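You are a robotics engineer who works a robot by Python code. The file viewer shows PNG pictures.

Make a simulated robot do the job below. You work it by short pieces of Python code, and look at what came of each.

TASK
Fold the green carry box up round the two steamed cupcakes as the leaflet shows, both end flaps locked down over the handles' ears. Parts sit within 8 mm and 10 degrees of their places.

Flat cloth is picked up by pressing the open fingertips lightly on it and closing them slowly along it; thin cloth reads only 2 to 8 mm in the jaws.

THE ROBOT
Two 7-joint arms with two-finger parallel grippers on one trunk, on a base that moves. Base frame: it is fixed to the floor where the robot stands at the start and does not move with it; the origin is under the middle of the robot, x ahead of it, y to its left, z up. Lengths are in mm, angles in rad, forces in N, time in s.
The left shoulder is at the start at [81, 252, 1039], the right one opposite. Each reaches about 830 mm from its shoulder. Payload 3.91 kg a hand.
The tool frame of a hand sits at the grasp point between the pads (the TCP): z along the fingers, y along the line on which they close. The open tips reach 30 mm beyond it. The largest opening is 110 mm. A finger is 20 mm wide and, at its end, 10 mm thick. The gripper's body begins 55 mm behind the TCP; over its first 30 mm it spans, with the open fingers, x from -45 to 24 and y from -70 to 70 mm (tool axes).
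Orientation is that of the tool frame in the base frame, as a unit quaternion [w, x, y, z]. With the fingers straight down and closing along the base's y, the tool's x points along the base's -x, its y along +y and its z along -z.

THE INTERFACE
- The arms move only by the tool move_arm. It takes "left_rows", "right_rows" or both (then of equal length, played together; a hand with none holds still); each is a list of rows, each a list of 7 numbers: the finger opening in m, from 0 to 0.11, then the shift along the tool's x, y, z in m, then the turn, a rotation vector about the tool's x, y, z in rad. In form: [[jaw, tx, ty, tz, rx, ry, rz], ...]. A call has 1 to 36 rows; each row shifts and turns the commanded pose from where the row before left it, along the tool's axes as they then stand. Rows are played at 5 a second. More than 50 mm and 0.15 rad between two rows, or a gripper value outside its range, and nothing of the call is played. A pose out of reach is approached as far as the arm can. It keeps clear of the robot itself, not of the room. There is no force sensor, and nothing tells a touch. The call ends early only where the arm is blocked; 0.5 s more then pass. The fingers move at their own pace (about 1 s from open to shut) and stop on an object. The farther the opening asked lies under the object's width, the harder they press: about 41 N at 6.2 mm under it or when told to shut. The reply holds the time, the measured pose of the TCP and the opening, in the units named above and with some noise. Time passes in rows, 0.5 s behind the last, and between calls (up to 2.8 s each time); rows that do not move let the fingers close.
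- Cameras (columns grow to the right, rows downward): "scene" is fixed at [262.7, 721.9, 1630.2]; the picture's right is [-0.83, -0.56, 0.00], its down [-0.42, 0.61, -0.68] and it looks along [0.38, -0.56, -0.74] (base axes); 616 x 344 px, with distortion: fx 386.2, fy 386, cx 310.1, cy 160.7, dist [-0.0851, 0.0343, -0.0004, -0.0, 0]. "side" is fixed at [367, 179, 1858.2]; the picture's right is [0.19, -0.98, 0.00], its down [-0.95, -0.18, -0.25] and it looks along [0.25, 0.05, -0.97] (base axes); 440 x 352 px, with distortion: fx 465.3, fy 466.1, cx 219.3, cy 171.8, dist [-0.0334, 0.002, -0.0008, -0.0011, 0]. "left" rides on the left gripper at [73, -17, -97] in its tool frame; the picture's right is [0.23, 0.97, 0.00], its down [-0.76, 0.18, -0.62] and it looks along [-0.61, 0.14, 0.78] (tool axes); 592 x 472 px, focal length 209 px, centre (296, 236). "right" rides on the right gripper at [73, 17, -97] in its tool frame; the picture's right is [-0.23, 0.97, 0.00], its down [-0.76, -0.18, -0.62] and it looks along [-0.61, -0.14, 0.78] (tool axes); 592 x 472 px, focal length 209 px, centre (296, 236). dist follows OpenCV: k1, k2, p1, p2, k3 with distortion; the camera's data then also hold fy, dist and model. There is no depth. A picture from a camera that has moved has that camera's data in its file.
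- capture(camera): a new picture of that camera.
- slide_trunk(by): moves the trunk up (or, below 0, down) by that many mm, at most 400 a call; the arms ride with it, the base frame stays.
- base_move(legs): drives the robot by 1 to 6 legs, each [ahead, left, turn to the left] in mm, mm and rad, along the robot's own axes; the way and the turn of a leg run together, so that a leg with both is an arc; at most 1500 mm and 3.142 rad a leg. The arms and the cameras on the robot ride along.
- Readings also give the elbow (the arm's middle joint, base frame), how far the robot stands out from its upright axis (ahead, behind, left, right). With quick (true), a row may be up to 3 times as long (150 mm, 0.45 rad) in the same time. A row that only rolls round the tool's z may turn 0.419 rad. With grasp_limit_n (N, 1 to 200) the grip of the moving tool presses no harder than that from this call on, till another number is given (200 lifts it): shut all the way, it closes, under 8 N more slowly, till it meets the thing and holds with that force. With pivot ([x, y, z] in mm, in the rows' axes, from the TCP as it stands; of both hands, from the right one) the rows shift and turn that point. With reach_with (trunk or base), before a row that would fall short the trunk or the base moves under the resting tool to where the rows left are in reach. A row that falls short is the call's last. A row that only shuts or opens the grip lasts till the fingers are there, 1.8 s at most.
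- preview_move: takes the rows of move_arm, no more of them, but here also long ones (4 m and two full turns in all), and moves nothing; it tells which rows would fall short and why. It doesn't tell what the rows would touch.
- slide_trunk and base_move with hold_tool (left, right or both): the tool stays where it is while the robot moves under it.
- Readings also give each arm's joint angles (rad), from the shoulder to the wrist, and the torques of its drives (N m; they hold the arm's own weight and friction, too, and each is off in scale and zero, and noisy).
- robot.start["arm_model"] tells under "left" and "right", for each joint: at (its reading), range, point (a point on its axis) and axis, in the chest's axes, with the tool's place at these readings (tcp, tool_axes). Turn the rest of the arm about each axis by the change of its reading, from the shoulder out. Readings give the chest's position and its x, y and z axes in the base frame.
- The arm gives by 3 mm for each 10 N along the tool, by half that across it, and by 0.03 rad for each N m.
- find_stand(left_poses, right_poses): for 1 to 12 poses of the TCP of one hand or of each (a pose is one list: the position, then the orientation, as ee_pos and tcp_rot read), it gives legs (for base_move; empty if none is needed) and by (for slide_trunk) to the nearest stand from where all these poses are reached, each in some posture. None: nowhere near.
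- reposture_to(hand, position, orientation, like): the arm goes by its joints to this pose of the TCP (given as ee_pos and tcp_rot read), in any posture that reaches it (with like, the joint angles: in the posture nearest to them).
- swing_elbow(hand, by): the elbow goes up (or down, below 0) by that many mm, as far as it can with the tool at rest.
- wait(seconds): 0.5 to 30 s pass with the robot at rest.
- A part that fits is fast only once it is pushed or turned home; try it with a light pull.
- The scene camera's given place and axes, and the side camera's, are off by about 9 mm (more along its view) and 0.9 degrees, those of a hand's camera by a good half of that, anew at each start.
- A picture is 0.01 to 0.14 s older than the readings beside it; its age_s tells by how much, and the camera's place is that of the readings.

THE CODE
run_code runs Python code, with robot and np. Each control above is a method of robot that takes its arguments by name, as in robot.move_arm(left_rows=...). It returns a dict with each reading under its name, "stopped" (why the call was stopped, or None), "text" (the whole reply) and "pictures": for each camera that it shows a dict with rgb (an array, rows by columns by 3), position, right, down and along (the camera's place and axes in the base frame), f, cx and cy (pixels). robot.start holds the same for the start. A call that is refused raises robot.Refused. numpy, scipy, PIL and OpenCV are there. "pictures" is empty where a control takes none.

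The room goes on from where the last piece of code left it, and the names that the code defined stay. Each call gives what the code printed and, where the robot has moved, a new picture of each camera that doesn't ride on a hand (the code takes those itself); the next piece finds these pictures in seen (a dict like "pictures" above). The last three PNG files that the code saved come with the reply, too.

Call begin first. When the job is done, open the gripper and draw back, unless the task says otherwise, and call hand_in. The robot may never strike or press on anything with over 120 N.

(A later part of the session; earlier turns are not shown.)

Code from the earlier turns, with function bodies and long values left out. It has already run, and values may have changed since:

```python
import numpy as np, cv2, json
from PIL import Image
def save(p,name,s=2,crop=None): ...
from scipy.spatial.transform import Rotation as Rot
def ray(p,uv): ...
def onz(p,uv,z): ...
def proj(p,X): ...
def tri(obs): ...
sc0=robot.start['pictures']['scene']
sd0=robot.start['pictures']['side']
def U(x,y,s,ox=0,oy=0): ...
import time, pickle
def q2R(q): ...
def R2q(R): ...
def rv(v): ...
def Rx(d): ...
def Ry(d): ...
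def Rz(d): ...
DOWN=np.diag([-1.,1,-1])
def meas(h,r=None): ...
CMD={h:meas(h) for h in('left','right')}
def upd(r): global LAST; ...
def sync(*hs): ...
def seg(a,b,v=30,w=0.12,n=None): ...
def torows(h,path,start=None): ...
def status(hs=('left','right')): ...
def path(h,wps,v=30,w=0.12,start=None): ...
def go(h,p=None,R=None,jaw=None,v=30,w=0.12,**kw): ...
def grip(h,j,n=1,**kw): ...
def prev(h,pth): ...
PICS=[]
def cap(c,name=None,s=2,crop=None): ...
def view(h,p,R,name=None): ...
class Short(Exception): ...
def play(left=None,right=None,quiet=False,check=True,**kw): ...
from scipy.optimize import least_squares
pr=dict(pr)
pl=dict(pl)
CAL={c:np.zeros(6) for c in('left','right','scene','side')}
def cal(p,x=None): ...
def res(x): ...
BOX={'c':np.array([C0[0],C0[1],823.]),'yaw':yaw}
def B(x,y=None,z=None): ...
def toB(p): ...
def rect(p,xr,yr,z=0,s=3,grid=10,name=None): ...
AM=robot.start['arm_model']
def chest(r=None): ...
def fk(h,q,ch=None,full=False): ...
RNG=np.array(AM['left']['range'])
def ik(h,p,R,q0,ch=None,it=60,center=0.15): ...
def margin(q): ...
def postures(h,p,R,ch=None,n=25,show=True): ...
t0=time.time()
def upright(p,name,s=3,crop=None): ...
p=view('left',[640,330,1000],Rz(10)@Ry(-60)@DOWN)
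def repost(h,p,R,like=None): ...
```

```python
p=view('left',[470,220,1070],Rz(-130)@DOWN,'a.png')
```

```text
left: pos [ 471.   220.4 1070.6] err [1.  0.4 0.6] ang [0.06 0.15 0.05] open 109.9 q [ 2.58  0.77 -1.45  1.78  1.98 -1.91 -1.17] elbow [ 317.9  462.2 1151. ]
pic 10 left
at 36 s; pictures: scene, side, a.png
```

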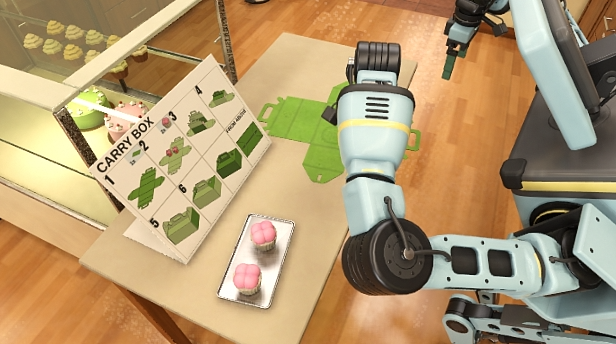

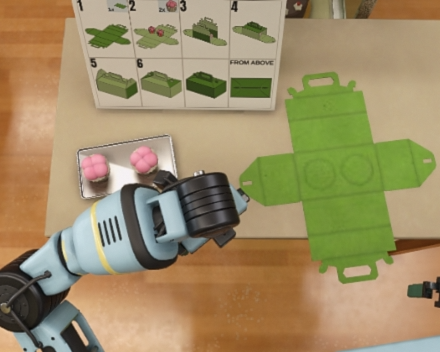

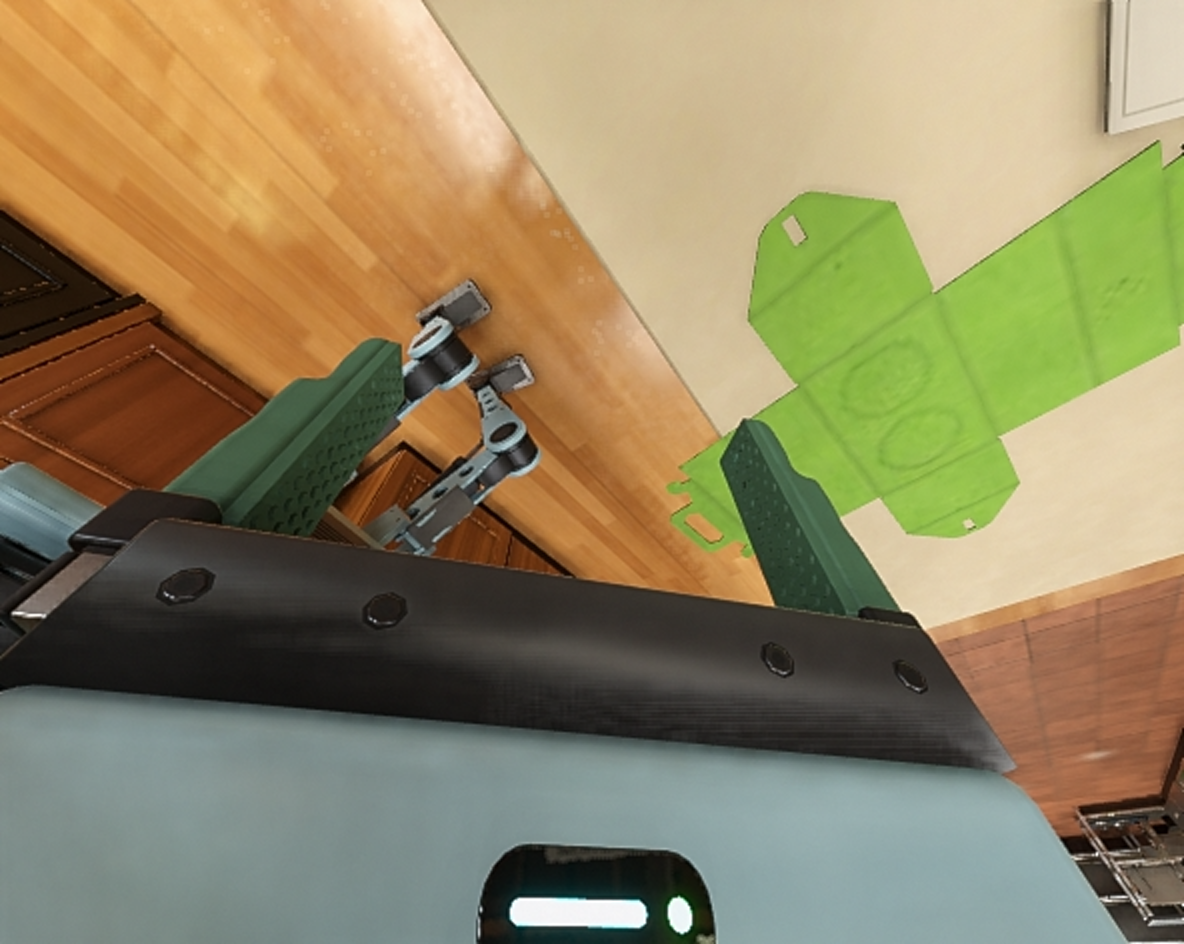

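```python
go('left',[470,220,1070],Rz(-20)@DOWN,v=45,w=0.14)
def base(legs,**kw):
    r=upd(robot.base_move(legs=legs,**kw)); sync(); print(r['robot x, y, heading'],r['stands out']); status(); return r
r=base([[160,-70,0],[0,0,0.2]]); print(r['text'])
```

```text
left: pos [ 471.2  220.6 1070.8] err [1.2 0.6 0.8] ang [0.  0.  0.3] open 109.9 q [ 2.75  0.77 -1.67  1.78  2.06 -1.79  0.7 ] elbow [ 298.3  462.7 1178.7]
[160.3, -69.0, 0.204] [521.0, 316.0, 532.0, 533.0]
left: pos [ 579.6  241.5 1069.9] err [0. 0. 0.] ang [0. 0. 0.] open 109.9 q [ 2.75  0.77 -1.67  1.78  2.06 -1.79  0.69] elbow [ 361.3  445.8 1180.1]
right: pos [ 622.2 -176.8 1061.4] err [0. 0. 0.] ang [0. 0. 0.] open 109.8 q [ 2.59  0.78 -1.43  1.94 -1.1   1.86 -1.89] elbow [ 560.3 -463.2 1151.9]
t: 41.4
left_ee_pos: [579.6, 241.5, 1069.9]
left_tcp_rot: [-0.001, 0.073, 0.997, 0.001]
left_opening: 109.9
left_joint angles: [2.747, 0.773, -1.672, 1.784, 2.056, -1.787, 0.693]
left_joint torques: [14.38, -3.26, 6.82, -3.03, 0.03, -0.01, 0.0]
left_elbow: [361.3, 445.8, 1180.1]
right_ee_pos: [622.2, -176.8, 1061.4]
right_tcp_rot: [-0.001, -0.102, 0.995, -0.001]
right_opening: 109.8
right_joint angles: [2.59, 0.784, -1.431, 1.944, -1.103, 1.861, -1.892]
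right_joint torques: [14.51, -1.4, 6.66, -3.01, -0.07, -0.01, -0.07]
right_elbow: [560.3, -463.2, 1151.9]
trunk travel left (down, up): [-301.0, 214.0]
robot x, y, heading: [160.3, -69.0, 0.204]
stands out: [521.0, 316.0, 532.0, 533.0]
chest position: [225.3, -55.7, 1050.3]
chest axes: [[0.8163, 0.1678, -0.5528], [-0.2014, 0.9795, -0.0002], [0.5414, 0.1115, 0.8333]]
at 41 s; pictures: scene, side
```

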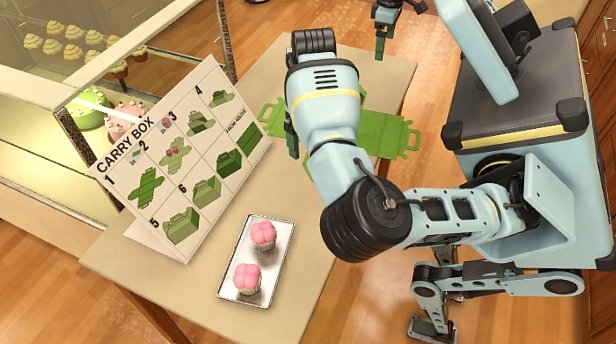

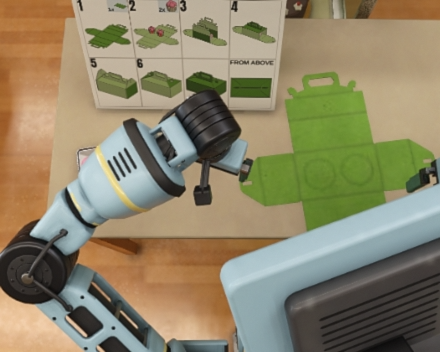

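```python
go('right',[600,-380,1040],Rz(12)@DOWN,v=45)
view('left',[600,60,980],Rz(10)@Ry(-5)@DOWN)
view('left',[680,20,960],Rz(-50)@Ry(-5)@DOWN,'a.png')
view('left',[680,0,950],Rz(-110)@Ry(0)@DOWN,'b.png')
view('left',[720,0,950],Rz(10)@Ry(-15)@DOWN,'c.png')
view('left',[560,0,950],Rz(-20)@Ry(5)@DOWN)
```

```text
right: pos [ 601.5 -380.  1039.1] err [ 1.5  0.  -0.9] ang [0.34 0.04 0.4 ] open 109.8 q [ 2.68  1.38 -1.49  2.1  -1.16  2.01 -2.34] elbow [ 433.  -600.3 1084.3]
left: pos [600.7  57.7 981.2] err [ 0.7 -2.3  1.2] ang [0.12 0.06 0.34] open 109.9 q [ 2.6   0.35 -1.68  1.83  1.9  -1.5   1.43] elbow [ 461.8  339.2 1173.9]
pic 11 left
left: pos [679.7  18.6 961. ] err [-0.3 -1.4  1. ] ang [-0.09  0.23 -0.01] open 109.9 q [ 2.43  0.18 -1.6   1.46  1.82 -1.54  0.21] elbow [ 500.5  286.1 1127.7]
pic 12 left
left: pos [680.5  -1.5 950.8] err [ 0.5 -1.5  0.8] ang [-0.03 -0.16 -0.2 ] open 109.9 q [ 2.39  0.08 -1.57  1.36  1.79 -1.63 -0.84] elbow [ 510.7  257.2 1112.6]
pic 13 left
left: pos [719.5  -0.8 950.2] err [-0.5 -0.8  0.2] ang [-0.14 -0.25  0.05] open 109.9 q [ 2.47  0.07 -1.72  1.4   1.65 -1.43  1.3 ] elbow [ 505.   250.4 1139.7]
pic 14 left
left: pos [559.6   0.7 950.1] err [-0.4  0.7  0.1] ang [-0.06  0.02  0.06] open 109.9 q [ 2.45  0.2  -1.58  1.8   1.94 -1.59  1.05] elbow [ 495.5  292.2 1139.1]
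pic 15 left
at 56 s; pictures: scene, side, a.png, b.png, c.png
```

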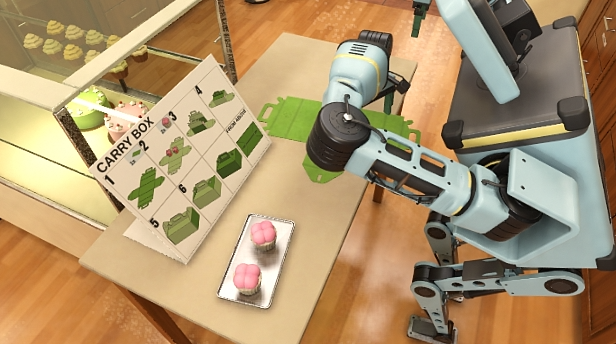

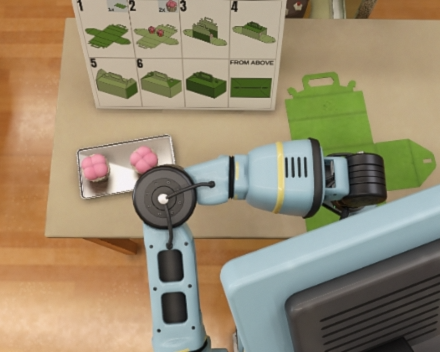

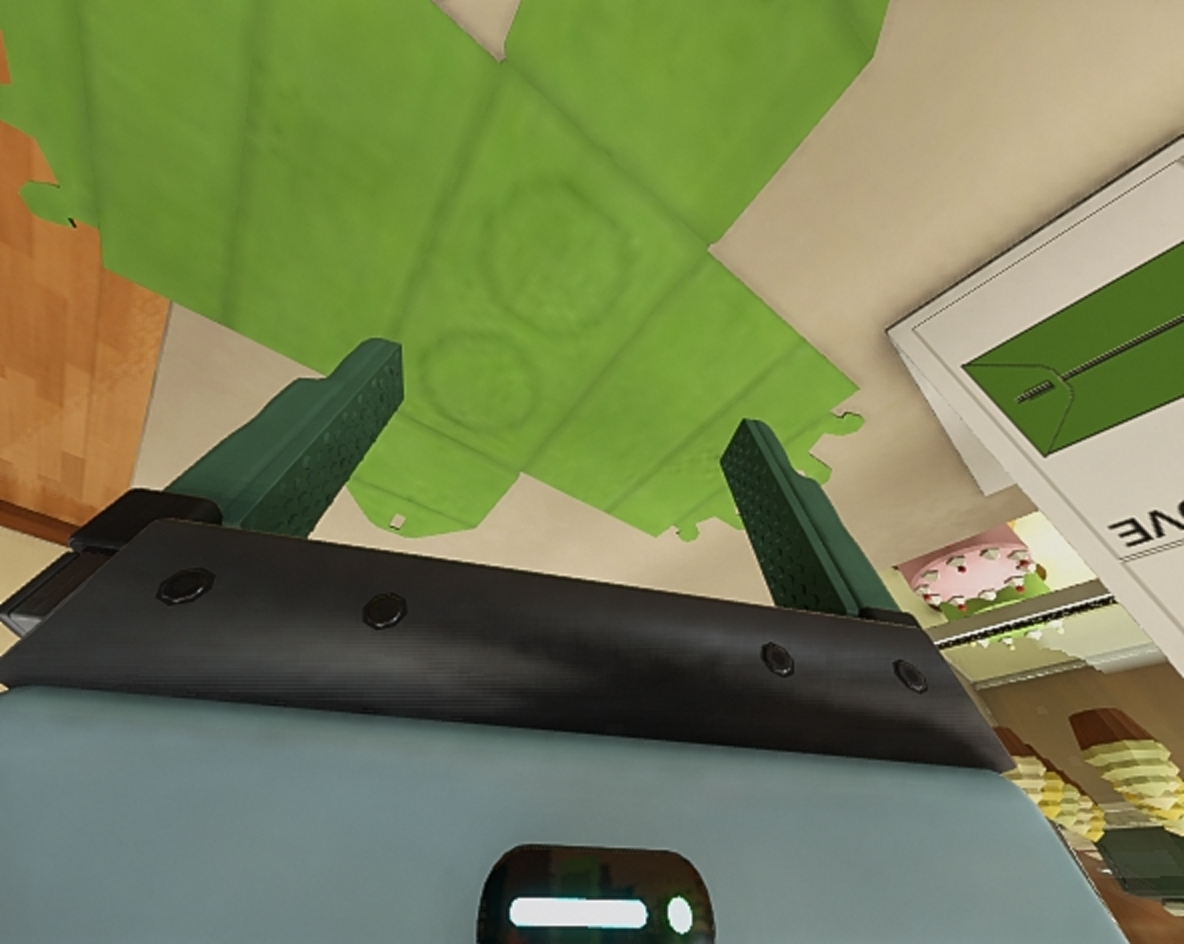

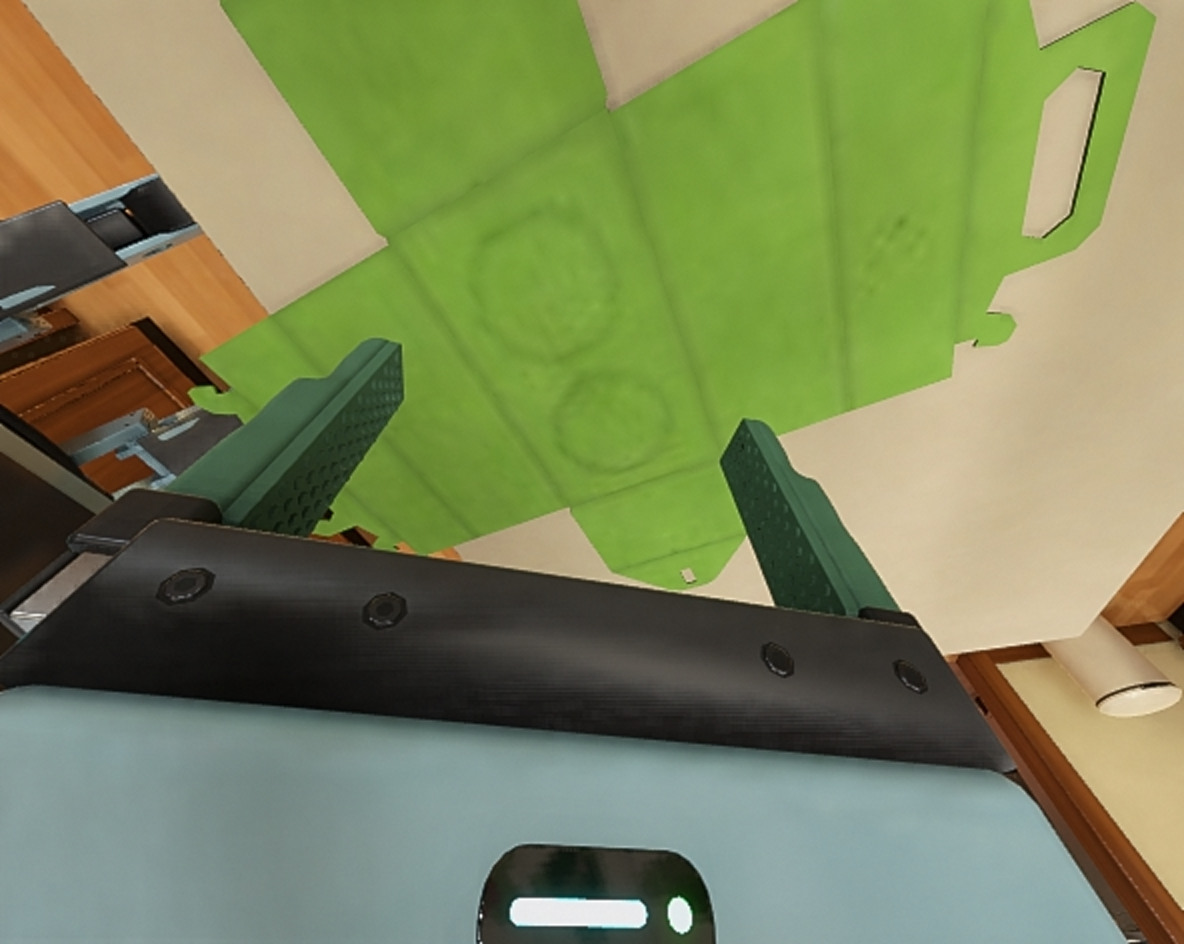

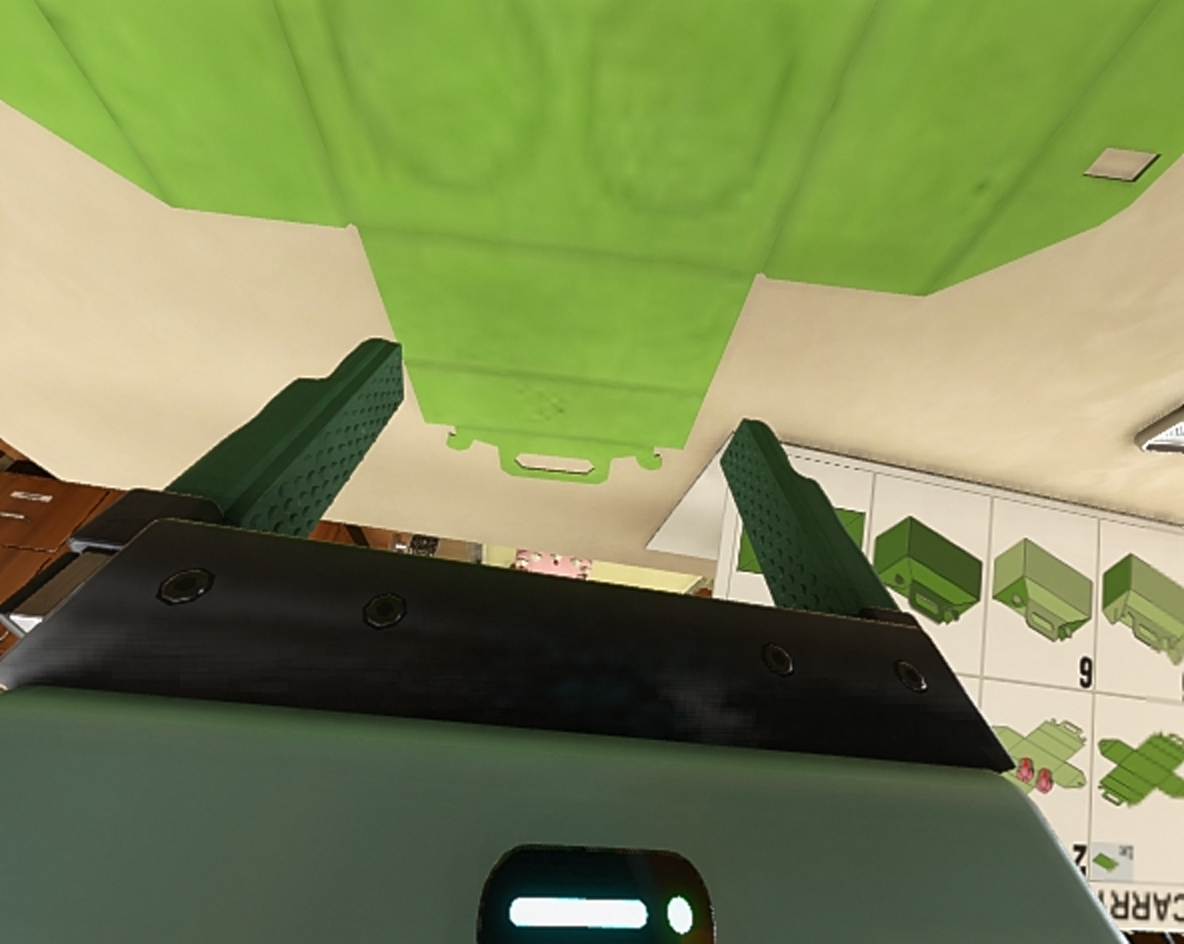

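```python
from scipy.ndimage import map_coordinates
DIM=dict(W=55.5,L=95.,H=79.5,RF=54.5,HE=83.,wl=93.5,we=57.5,fl=50.)
def mirror(half): return half+[(u,-v) for u,v in half[::-1]]
HANDLE=mirror([(0,72.5),(11.5,73.5),(10.5,79),(21,82.5),(26,81.5),(29.5,74),(26,66.5),(13.5,60.3),(19.5,43.5),(49,43.5),(56.5,35.5)])
HOLE=mirror([(24.3,26),(34,31.5),(43.8,26)])
SLOT=[(22,4.5),(43,4.5),(43,-4.5),(22,-4.5)]
SIDES={'N':(-1,0),'F':(1,0),'L':(0,1),'R':(0,-1)}
ANG={k:0. for k in('N0','N1','N2','F0','F1','F2','L0','L1','R0','R1')}
def frames(ang,D=None):
    D=D or DIM; out={}
    for s,(dx,dy) in SIDES.items():
        d=np.array([dx,dy,0.]); v=np.array([-dy,dx,0.]); z=np.array([0,0,1.])
        o=d*(D['W'] if s in'NF' else D['L']); a=0
        for i,l in enumerate((D['H'],D['RF'],0) if s in'NF' else (D['HE'],0)):
            a+=np.radians(ang[s+str(i)]); u=d*np.cos(a)+z*np.sin(a)
            out[s+str(i)]=(o.copy(),u,v,np.cross(u,v)); o=o+u*l
    return out
def polys(D=None):
    D=D or DIM; P={}
    for s in'NF':
        P[s+'0']=[mirror([(0,D['wl']),(D['H'],D['wl'])])]; P[s+'1']=[mirror([(0,D['wl']),(D['RF'],D['wl'])])]; P[s+'2']=[HANDLE,HOLE]
    for s in'LR':
        P[s+'0']=[mirror([(0,D['we']),(D['HE'],D['we'])])]; P[s+'1']=[mirror([(0,D['we']),(D['fl']-5,20.5),(D['fl'],12)]),SLOT]
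    return P
def edges(D=None):
    D=D or DIM; E=[]
    for k,pp in polys(D).items():
        for j,pg in enumerate(pp):
            for i in range(len(pg)):
                a=np.array(pg[i],float);b=np.array(pg[(i+1)%len(pg)],float)
                hinge=(j==0 and a[0]==b[0] and (a[0]==0 or k[1]=='0' or k in('N1','F1')))
                E.append((k,a,b,j,hinge))
    return E
def P3(fr,k,uv):
    o,u,v,n=fr[k]; uv=np.atleast_2d(uv); return o+uv[:,:1]*u+uv[:,1:2]*v
def draw(p,name=None,ang=None,s=2,crop=None,flip=False,extra=None,model=True):
    ang=ang or ANG; q=cal(p); im=cv2.resize(np.ascontiguousarray(p['rgb']),None,fx=s,fy=s,interpolation=cv2.INTER_CUBIC); fr=frames(ang)
    segs=[(B(P3(fr,k,np.array([a,b]))),(255,0,255) if hinge else (255,0,0)) for k,a,b,j,hinge in edges()] if model else []
    segs+=[(np.array(x),(0,0,255)) for x in (extra or [])]
    for X,col in segs:
        if ((X-q['position'])@q['along']).min()<5: continue
        uv=(proj(q,X)+.5)*s-.5
        if np.abs(uv).max()>1e4: continue
        cv2.polylines(im,[np.round(uv*16).astype(np.int32)],False,col,1,cv2.LINE_AA,4)
    if crop: im=im[int(crop[1]*s):int(crop[3]*s),int(crop[0]*s):int(crop[2]*s)]
    if flip: im=im[::-1,::-1]
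    if name: Image.fromarray(np.ascontiguousarray(im)).save(name)
    return im
def findedges(p,ang,rad=5,step=5,only=None):
    q=cal(p); rgb=p['rgb'].astype(float); d=rgb[...,1]-rgb[...,0]; gb=rgb[...,1]-rgb[...,2]; fr=frames(ang); out=[]; ts=np.arange(-rad-2,rad+2.01,.25)
    for ei,(k,a,b,j,hinge) in enumerate(edges()):
        if hinge or (only and k not in only): continue
        L=np.linalg.norm(b-a)
        if L<7.5 : continue
        n=max(1,int((L-6)/step))
        for t in (3+(L-6)*(np.arange(n)+.5)/n)/L:
            m=a+(b-a)*t; X=B(P3(fr,k,np.array([m,m+(b-a)/L])))
            if (X[0]-q['position'])@q['along']<20: continue
            uv=proj(q,X); tg=uv[1]-uv[0]; tg/=np.linalg.norm(tg); nr=np.array([-tg[1],tg[0]])
            S=uv[0]+ts[:,None]*nr
            if S.min()<1 or S[:,0].max()>d.shape[1]-2 or S[:,1].max()>d.shape[0]-2: continue
            pr_=map_coordinates(d,S.T[::-1],order=1); g=map_coordinates(gb,S.T[::-1],order=1)
            if pr_[0]<pr_[-1]: pr_=pr_[::-1]; g=g[::-1]; S=S[::-1]
            hi,lo=pr_[:5].mean(),pr_[-5:].mean()
            if hi<18 or lo>-4 or g[:5].mean()<55: continue
            mid=(hi+lo)/2; idx=np.where((pr_[:-1]>=mid)&(pr_[1:]<mid))[0]
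            if len(idx)!=1: continue
            i=idx[0]; f=(pr_[i]-mid)/(pr_[i]-pr_[i+1]); out.append((ei,t,*(S[i]+f*(S[i+1]-S[i])),*nr))
    return np.array(out).reshape(-1,6)
def eres(p,M,ang,D=None,x=None,bp=None):
    E=edges(D); fr=frames(ang,D); ei=M[:,0].astype(int)
    A=np.array([P3(fr,k,a)[0] for k,a,b,j,h in E])[ei]; Bb=np.array([P3(fr,k,b)[0] for k,a,b,j,h in E])[ei]
    X=A+(Bb-A)*M[:,1:2]
    X=B(X) if bp is None else bp[:3]+X@Rz(bp[3]).T
    return ((proj(cal(p,x),X)-M[:,2:4])*M[:,4:6]).sum(1)
sc0=dict(sc0);sc0['cam']='scene';sd0=dict(sd0);sd0['cam']='side'
FP=[pr]+PICS[:9]+PICS[10:16]
def fromtool(p):
    q=dict(p); t,R=p['tool']; h=p['cam']; p0={'left':pl,'right':pr}[h]; t0,R0=p0['tool']
    q['position']=t+R@np.array([73,-17 if h=='left' else 17,-97.])
    for k in('right','down','along'): q[k]=R@R0.T@p0[k]
    return q
def bigfit(FP,rad,freeang=False):
    Ms=[findedges(p,ANG,rad) for p in FP]; ak=list(ANG); dk=['H','HE','wl','we','fl']
    def unpack(x):
        D=dict(DIM); D.update(zip(dk,x[16:21])); ang=dict(zip(ak,x[21:31])); return D,ang
    def f(x):
        D,ang=unpack(x); out=[]
        for p,M in zip(FP,Ms):
            if len(M): out.append(eres(p,M,ang,D,x[:6] if p['cam']=='left' else x[6:12],x[12:16])/.5)
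        return np.concatenate(out+[x[:12]/np.tile([2,2,2,4,4,4],2),x[21:31]*(0.3 if freeang else 100)])
    x0=np.r_[CAL['left'],CAL['right'],BOX['c'],BOX['yaw'],[DIM[k] for k in dk],[0 for k in ak]]
    s=least_squares(f,x0,loss='soft_l1',max_nfev=15); x=s.x
    print('n',[len(M) for M in Ms],'rms',np.sqrt(np.mean(s.fun[:-22]**2))*.5,'cost',s.cost); print(x[:6],x[6:12],x[12:16],x[16:21],x[21:])
    return x,dk
def adopt(x,dk):
    CAL['left']=x[:6];CAL['right']=x[6:12];BOX['c']=x[12:15].copy();BOX['yaw']=x[15];DIM.update(zip(dk,x[16:21]))
t0=time.time()
for rad in(8,4): x,dk=bigfit(FP,rad); adopt(x,dk)
print('camera pose from tool reading'); x2,_=bigfit([fromtool(p) for p in FP],4)
print(time.time()-t0)
```

```text
n [109, 198, 211, 176, 230, 102, 146, 154, 66, 112, 180, 150, 137, 122, 114, 121] rms 1.9907097585267903 cost 2424.9974077649877
[  4.79  -3.26   4.7  -17.84   4.01  -2.89] [ 1.44  3.62  1.53 -7.98  4.89 -1.44] [676.91 -33.23 820.68  17.98] [80.79 83.91 94.52 58.16 50.46] [ 0.03 -0.   -0.    0.13  0.01  0.   -0.01 -0.    0.01  0.  ]
n [144, 207, 205, 176, 239, 109, 154, 174, 77, 147, 205, 182, 153, 194, 136, 167] rms 0.6447558774402304 cost 1222.858228272441
[  5.09  -2.72   5.64 -15.45   4.54  -3.22] [ 2.12  4.06  1.64 -5.72  3.52 -1.79] [676.94 -32.93 820.44  17.96] [81.18 83.94 94.58 58.19 50.42] [ 0.01  0.    0.    0.15  0.02  0.   -0.01 -0.    0.01  0.  ]
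camera pose from tool reading
n [147, 205, 213, 178, 241, 111, 156, 172, 77, 148, 212, 177, 157, 192, 138, 168] rms 0.6425091657721775 cost 1164.5045248173583
[  5.26  -0.95   5.24 -15.22   6.32  -6.17] [ 1.41  4.53  1.9  -6.98  2.04 -2.6 ] [677.43 -32.61 821.63  18.07] [80.74 83.69 94.44 58.08 50.39] [ 0.    0.    0.    0.01  0.    0.   -0.25 -0.    0.01  0.  ]
56.75135612487793
at 56 s; pictures: none, as the robot has not moved
```

```python
def blend(p):
    if p['cam'] not in('left','right') or p.get('blended'): return p
    q=fromtool(p); o=dict(p); o['blended']=True
    for k in('position','right','down','along'): o[k]=(np.array(p[k])+q[k])/2
    return o
FPb=[blend(p) for p in FP]
x,dk=bigfit(FPb,4); adopt(x,dk)
x3,_=bigfit(FPb,3,True)
for i in range(len(PICS)): PICS[i]=blend(PICS[i])
_cap=cap
def cap(c,name=None,s=2,crop=None):
    p=blend(_cap(c,name,s,crop)); PICS[-1]=p; return p
# fixed cameras
def fitcam(p,rad,ang=None):
    M=findedges(p,ang or ANG,rad); c=p['cam']
    s=least_squares(lambda x:np.r_[eres(p,M,ang or ANG,None,x)/.5,x/np.array([9,9,14,15,15,15])],CAL[c],loss='soft_l1'); CAL[c]=s.x; print(c,len(M),s.x,np.sqrt(np.mean(s.fun[:-6]**2))*.5)
for p in(sc0,sd0):
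    for rad in(12,6,3): fitcam(p,rad)
draw(sd0,'a.png',s=3); draw(sc0,'b.png',s=5,crop=(240,60,440,200)); draw(PICS[13],'c.png')
```

```text
n [146, 207, 206, 179, 241, 110, 160, 174, 75, 148, 211, 177, 155, 194, 139, 169] rms 0.49554160515470663 cost 792.6370243395836
[  5.05  -2.13   5.77 -15.35   5.74  -4.66] [ 1.86  4.07  2.2  -6.08  2.46 -2.33] [677.21 -32.78 820.61  18.02] [81.01 83.66 94.52 58.19 50.51] [ 0.01  0.    0.    0.06  0.01  0.   -0.1  -0.    0.01  0.  ]
n [148, 213, 216, 189, 247, 110, 160, 192, 84, 156, 218, 197, 159, 201, 150, 172] rms 0.4391114522869669 cost 714.4499016188695
[  5.14  -2.01   5.43 -15.58   5.46  -4.97] [ 2.21  4.41  1.94 -5.95  1.71 -3.24] [677.14 -32.77 820.89  18.01] [80.74 83.58 94.55 58.19 50.58] [ 0.1  -0.15  1.02 -0.33  1.26 -0.47 -0.37  0.14  0.44 -0.61]
scene 139 [  1.72  -3.58  -2.64 -24.31  -0.39   9.95] 4.070083547870659
scene 179 [  9.83   0.05  -1.53 -21.57  -7.17  13.59] 0.5246570341193866
scene 193 [  6.2    3.59   3.8  -18.21  -4.15  13.66] 0.1310647435567183
side 207 [-1.7   0.83  4.3  -5.79 -4.83 -2.6 ] 1.5612343438784826
side 208 [-1.84 -1.6   4.65 -8.12 -4.68 -2.57] 0.33319629725502875
side 245 [-1.98 -2.12  4.96 -8.61 -4.47 -2.57] 0.22649627994647317
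at 56 s; pictures: a.png, b.png, c.png
```

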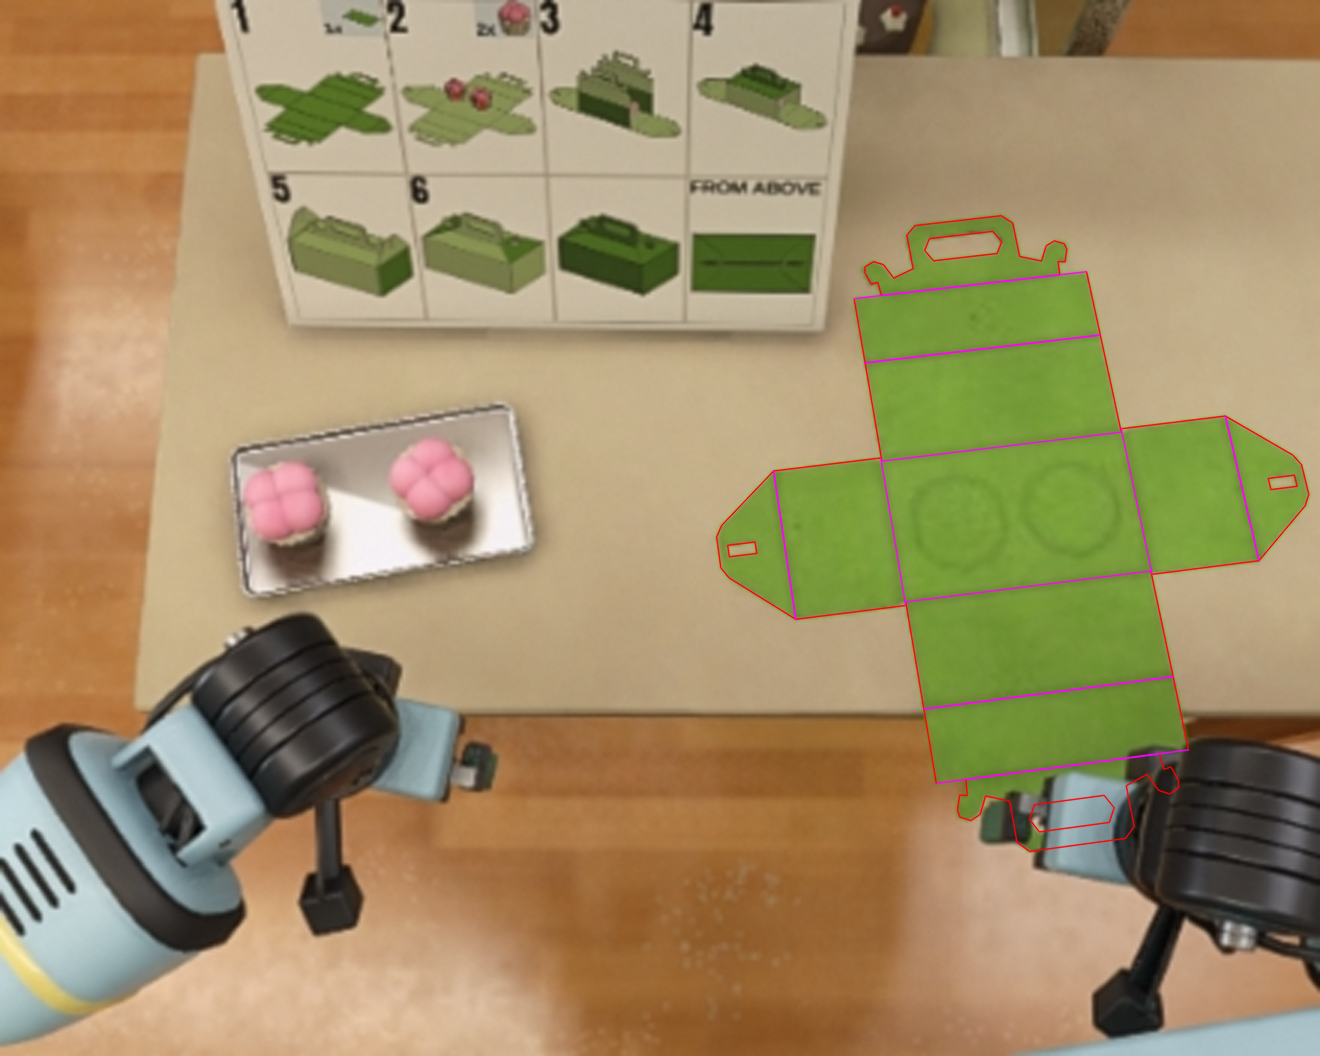

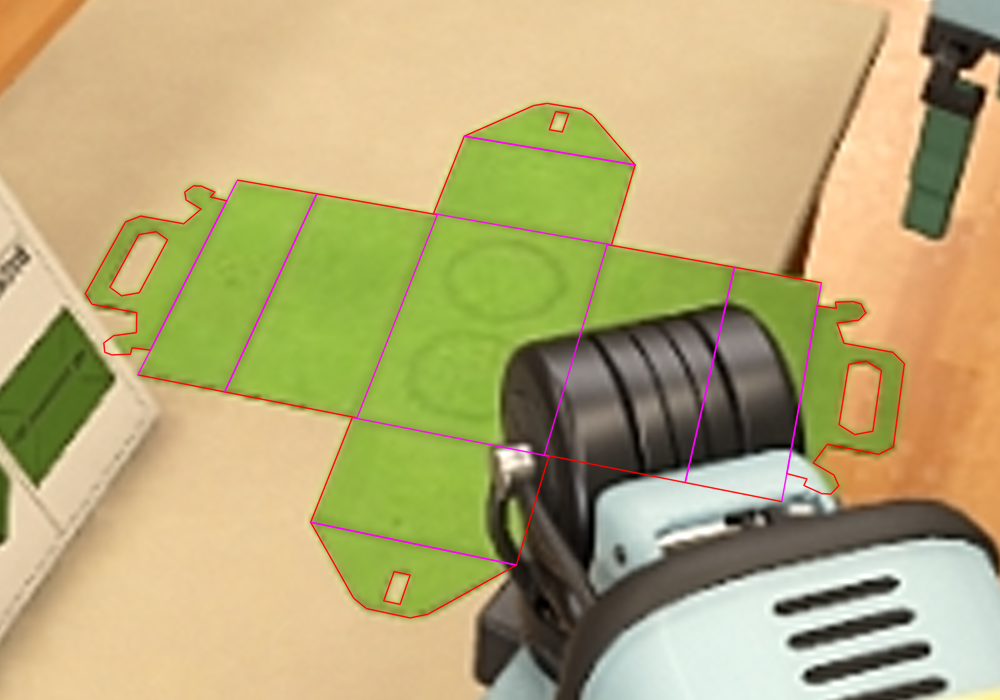

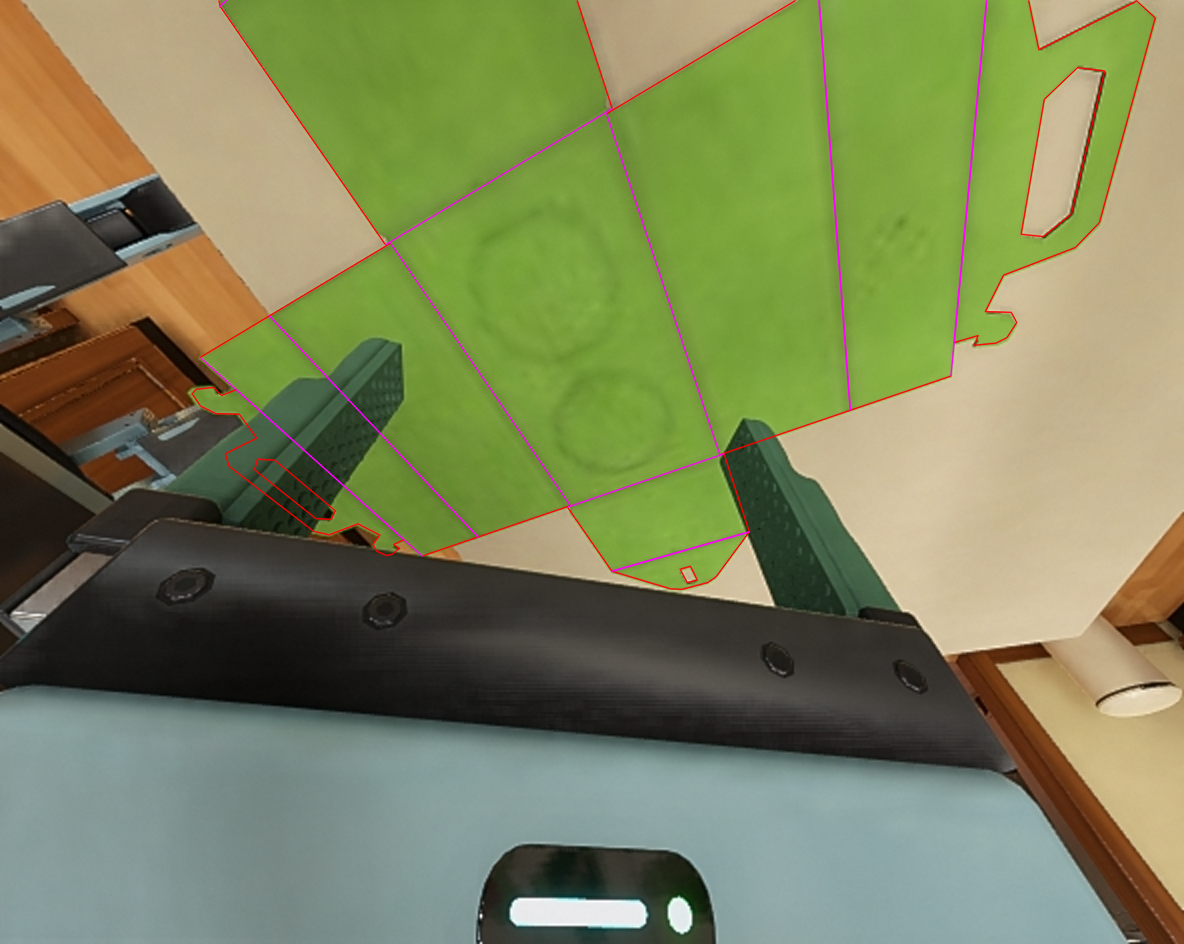

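```python
play(left=path('left',[([560,200,1000],Rz(-20)@DOWN)],v=45))
pa=view('left',[560,400,980],Rz(15)@Ry(-15)@DOWN,'a.png')
pb=view('left',[660,450,980],Rz(15)@Ry(0)@DOWN,'b.png')
pc=view('left',[600,330,960],Rz(80)@Ry(-10)@DOWN,'c.png')
```

```text
left: pos [560.  198.7 999.9] err [ 0.  -1.3 -0.1] ang [-0.23  0.04 -0.28] open 109.9 q [ 2.52  0.77 -1.53  1.99  1.93 -1.72  0.7 ] elbow [ 386.9  450.5 1130.2]
left: pos [559.3 399.2 978.1] err [-0.7 -0.8 -1.9] ang [ 0.01  0.05 -0.16] open 109.9 q [ 2.44  1.27 -1.53  2.01  1.6  -1.64  0.79] elbow [ 243.6  521.7 1079.7]
pic 16 left
left: pos [661.  451.2 979.1] err [ 1.   1.2 -0.9] ang [-0.26  0.2  -0.18] open 109.9 q [ 2.44  0.9  -1.62  1.27  1.7  -1.79  0.44] elbow [ 361.6  474.8 1102.7]
pic 17 left
left: pos [598.9 328.6 958.2] err [-1.1 -1.4 -1.8] ang [-0.15  0.   -0.1 ] open 109.9 q [ 2.51  0.93 -1.71  1.87  1.67 -1.74  2.11] elbow [ 348.4  480.7 1111.4]
pic 18 left
at 63 s; pictures: scene, side, a.png, b.png, c.png
```

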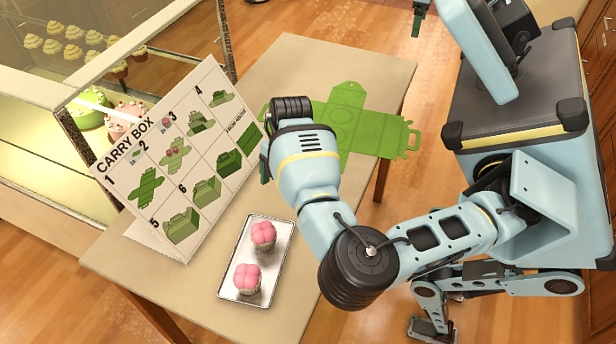

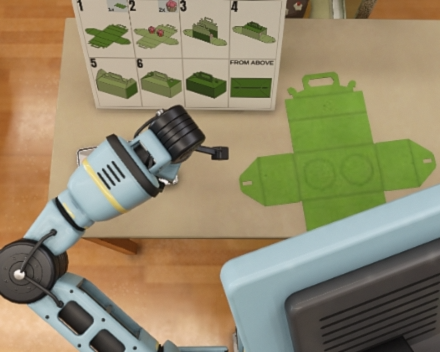

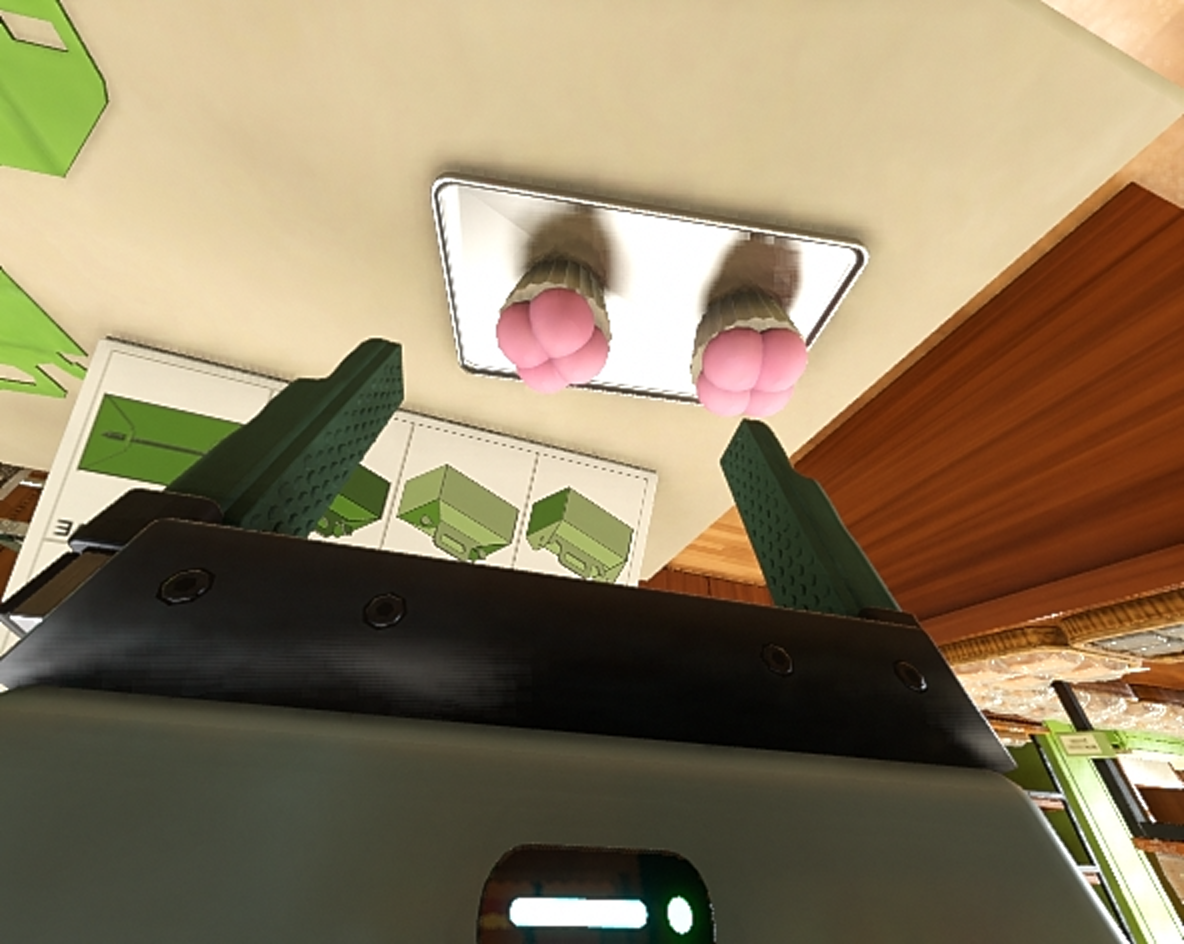

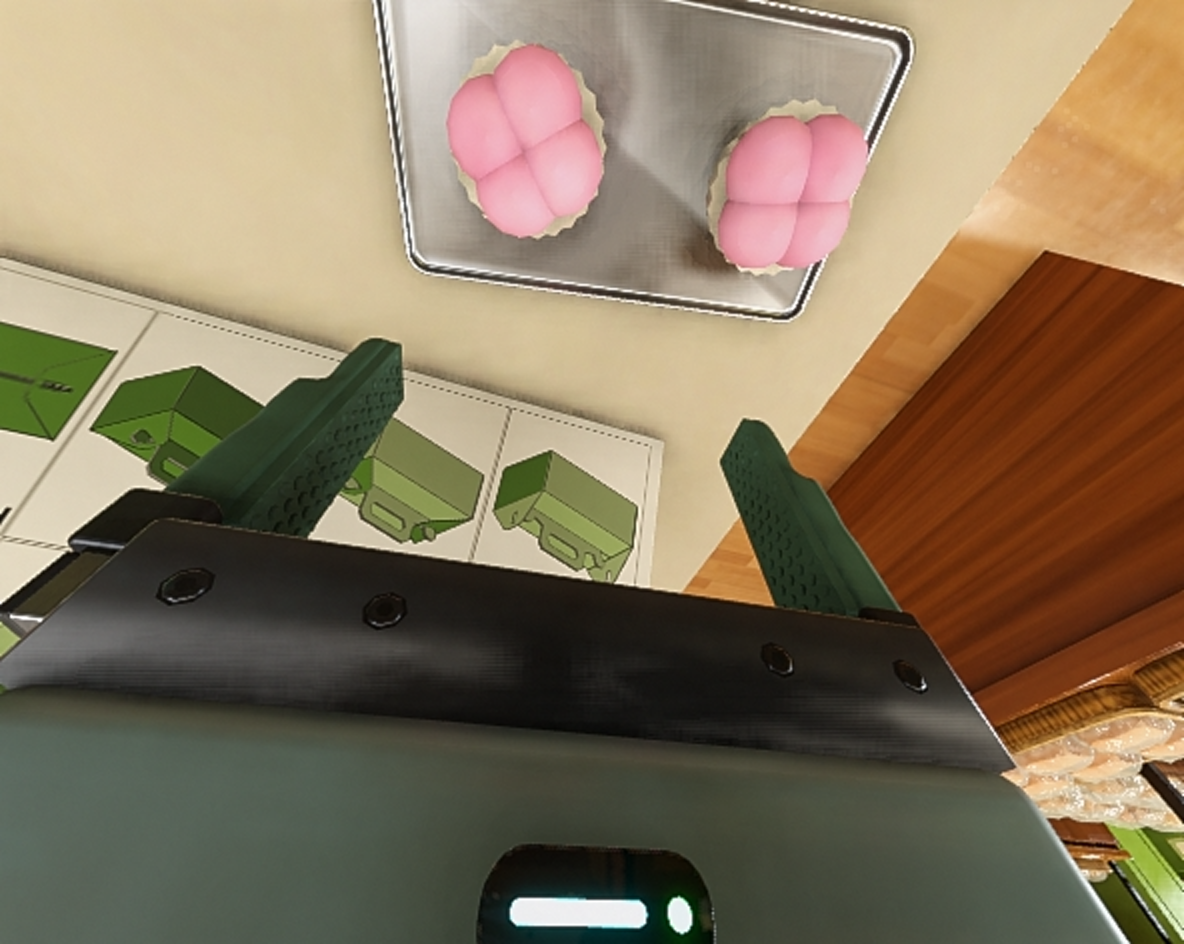

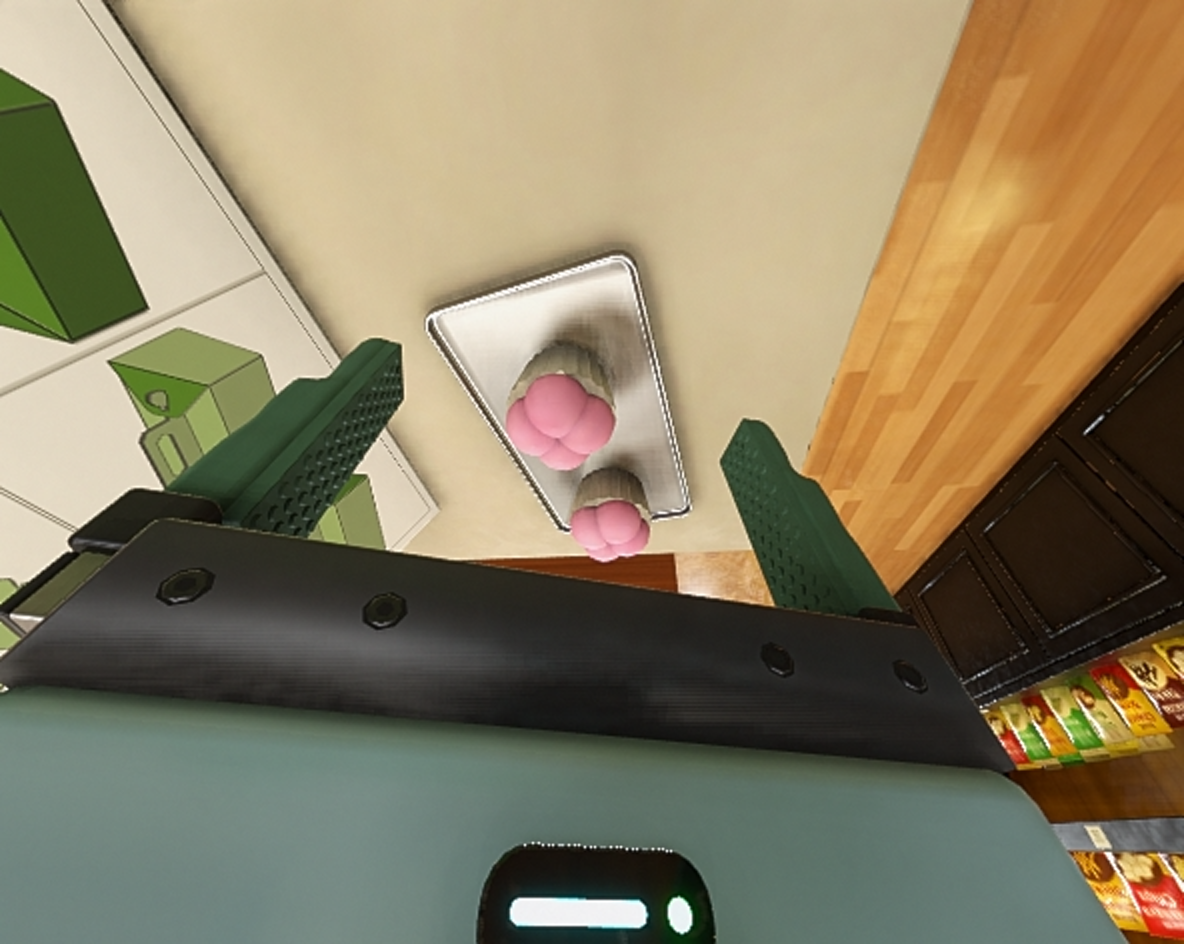

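```python
def T2(obs,s=2): return tri([(cal(p),U(*uv,s)) for p,uv in obs])
c1,e1=T2([(pa,(552,359)),(pb,(523,153)),(pc,(558,439)),(PICS[7],(516,362)),(PICS[8],(966,165))])
c2,e2=T2([(pa,(752,391)),(pb,(799,203)),(pc,(609,545)),(PICS[7],(707,362))])
print(c1,e1,c2,e2)
def circ(c,r,z,n=40):
    a=np.linspace(0,2*np.pi,n); return np.c_[c[0]+r*np.cos(a),c[1]+r*np.sin(a),np.full(n,z)]
ex=[circ(c,r,z) for c in(c1,c2) for r,z in((21,822),(30,858))]
draw(pa,'a.png',s=5,crop=(200,80,450,220),extra=ex,model=False);draw(pb,'b.png',s=5,crop=(200,0,450,160),extra=ex,model=False);draw(pc,'c.png',s=5,crop=(200,120,360,290),extra=ex,model=False)
```

```text
[611.84 403.37 873.17] [0.7, 1.1, 0.3, 1.8, 0.7] [574.59 504.98 875.79] [0.5, 0.3, 1.0, 0.6]
at 63 s; pictures: a.png, b.png, c.png
```

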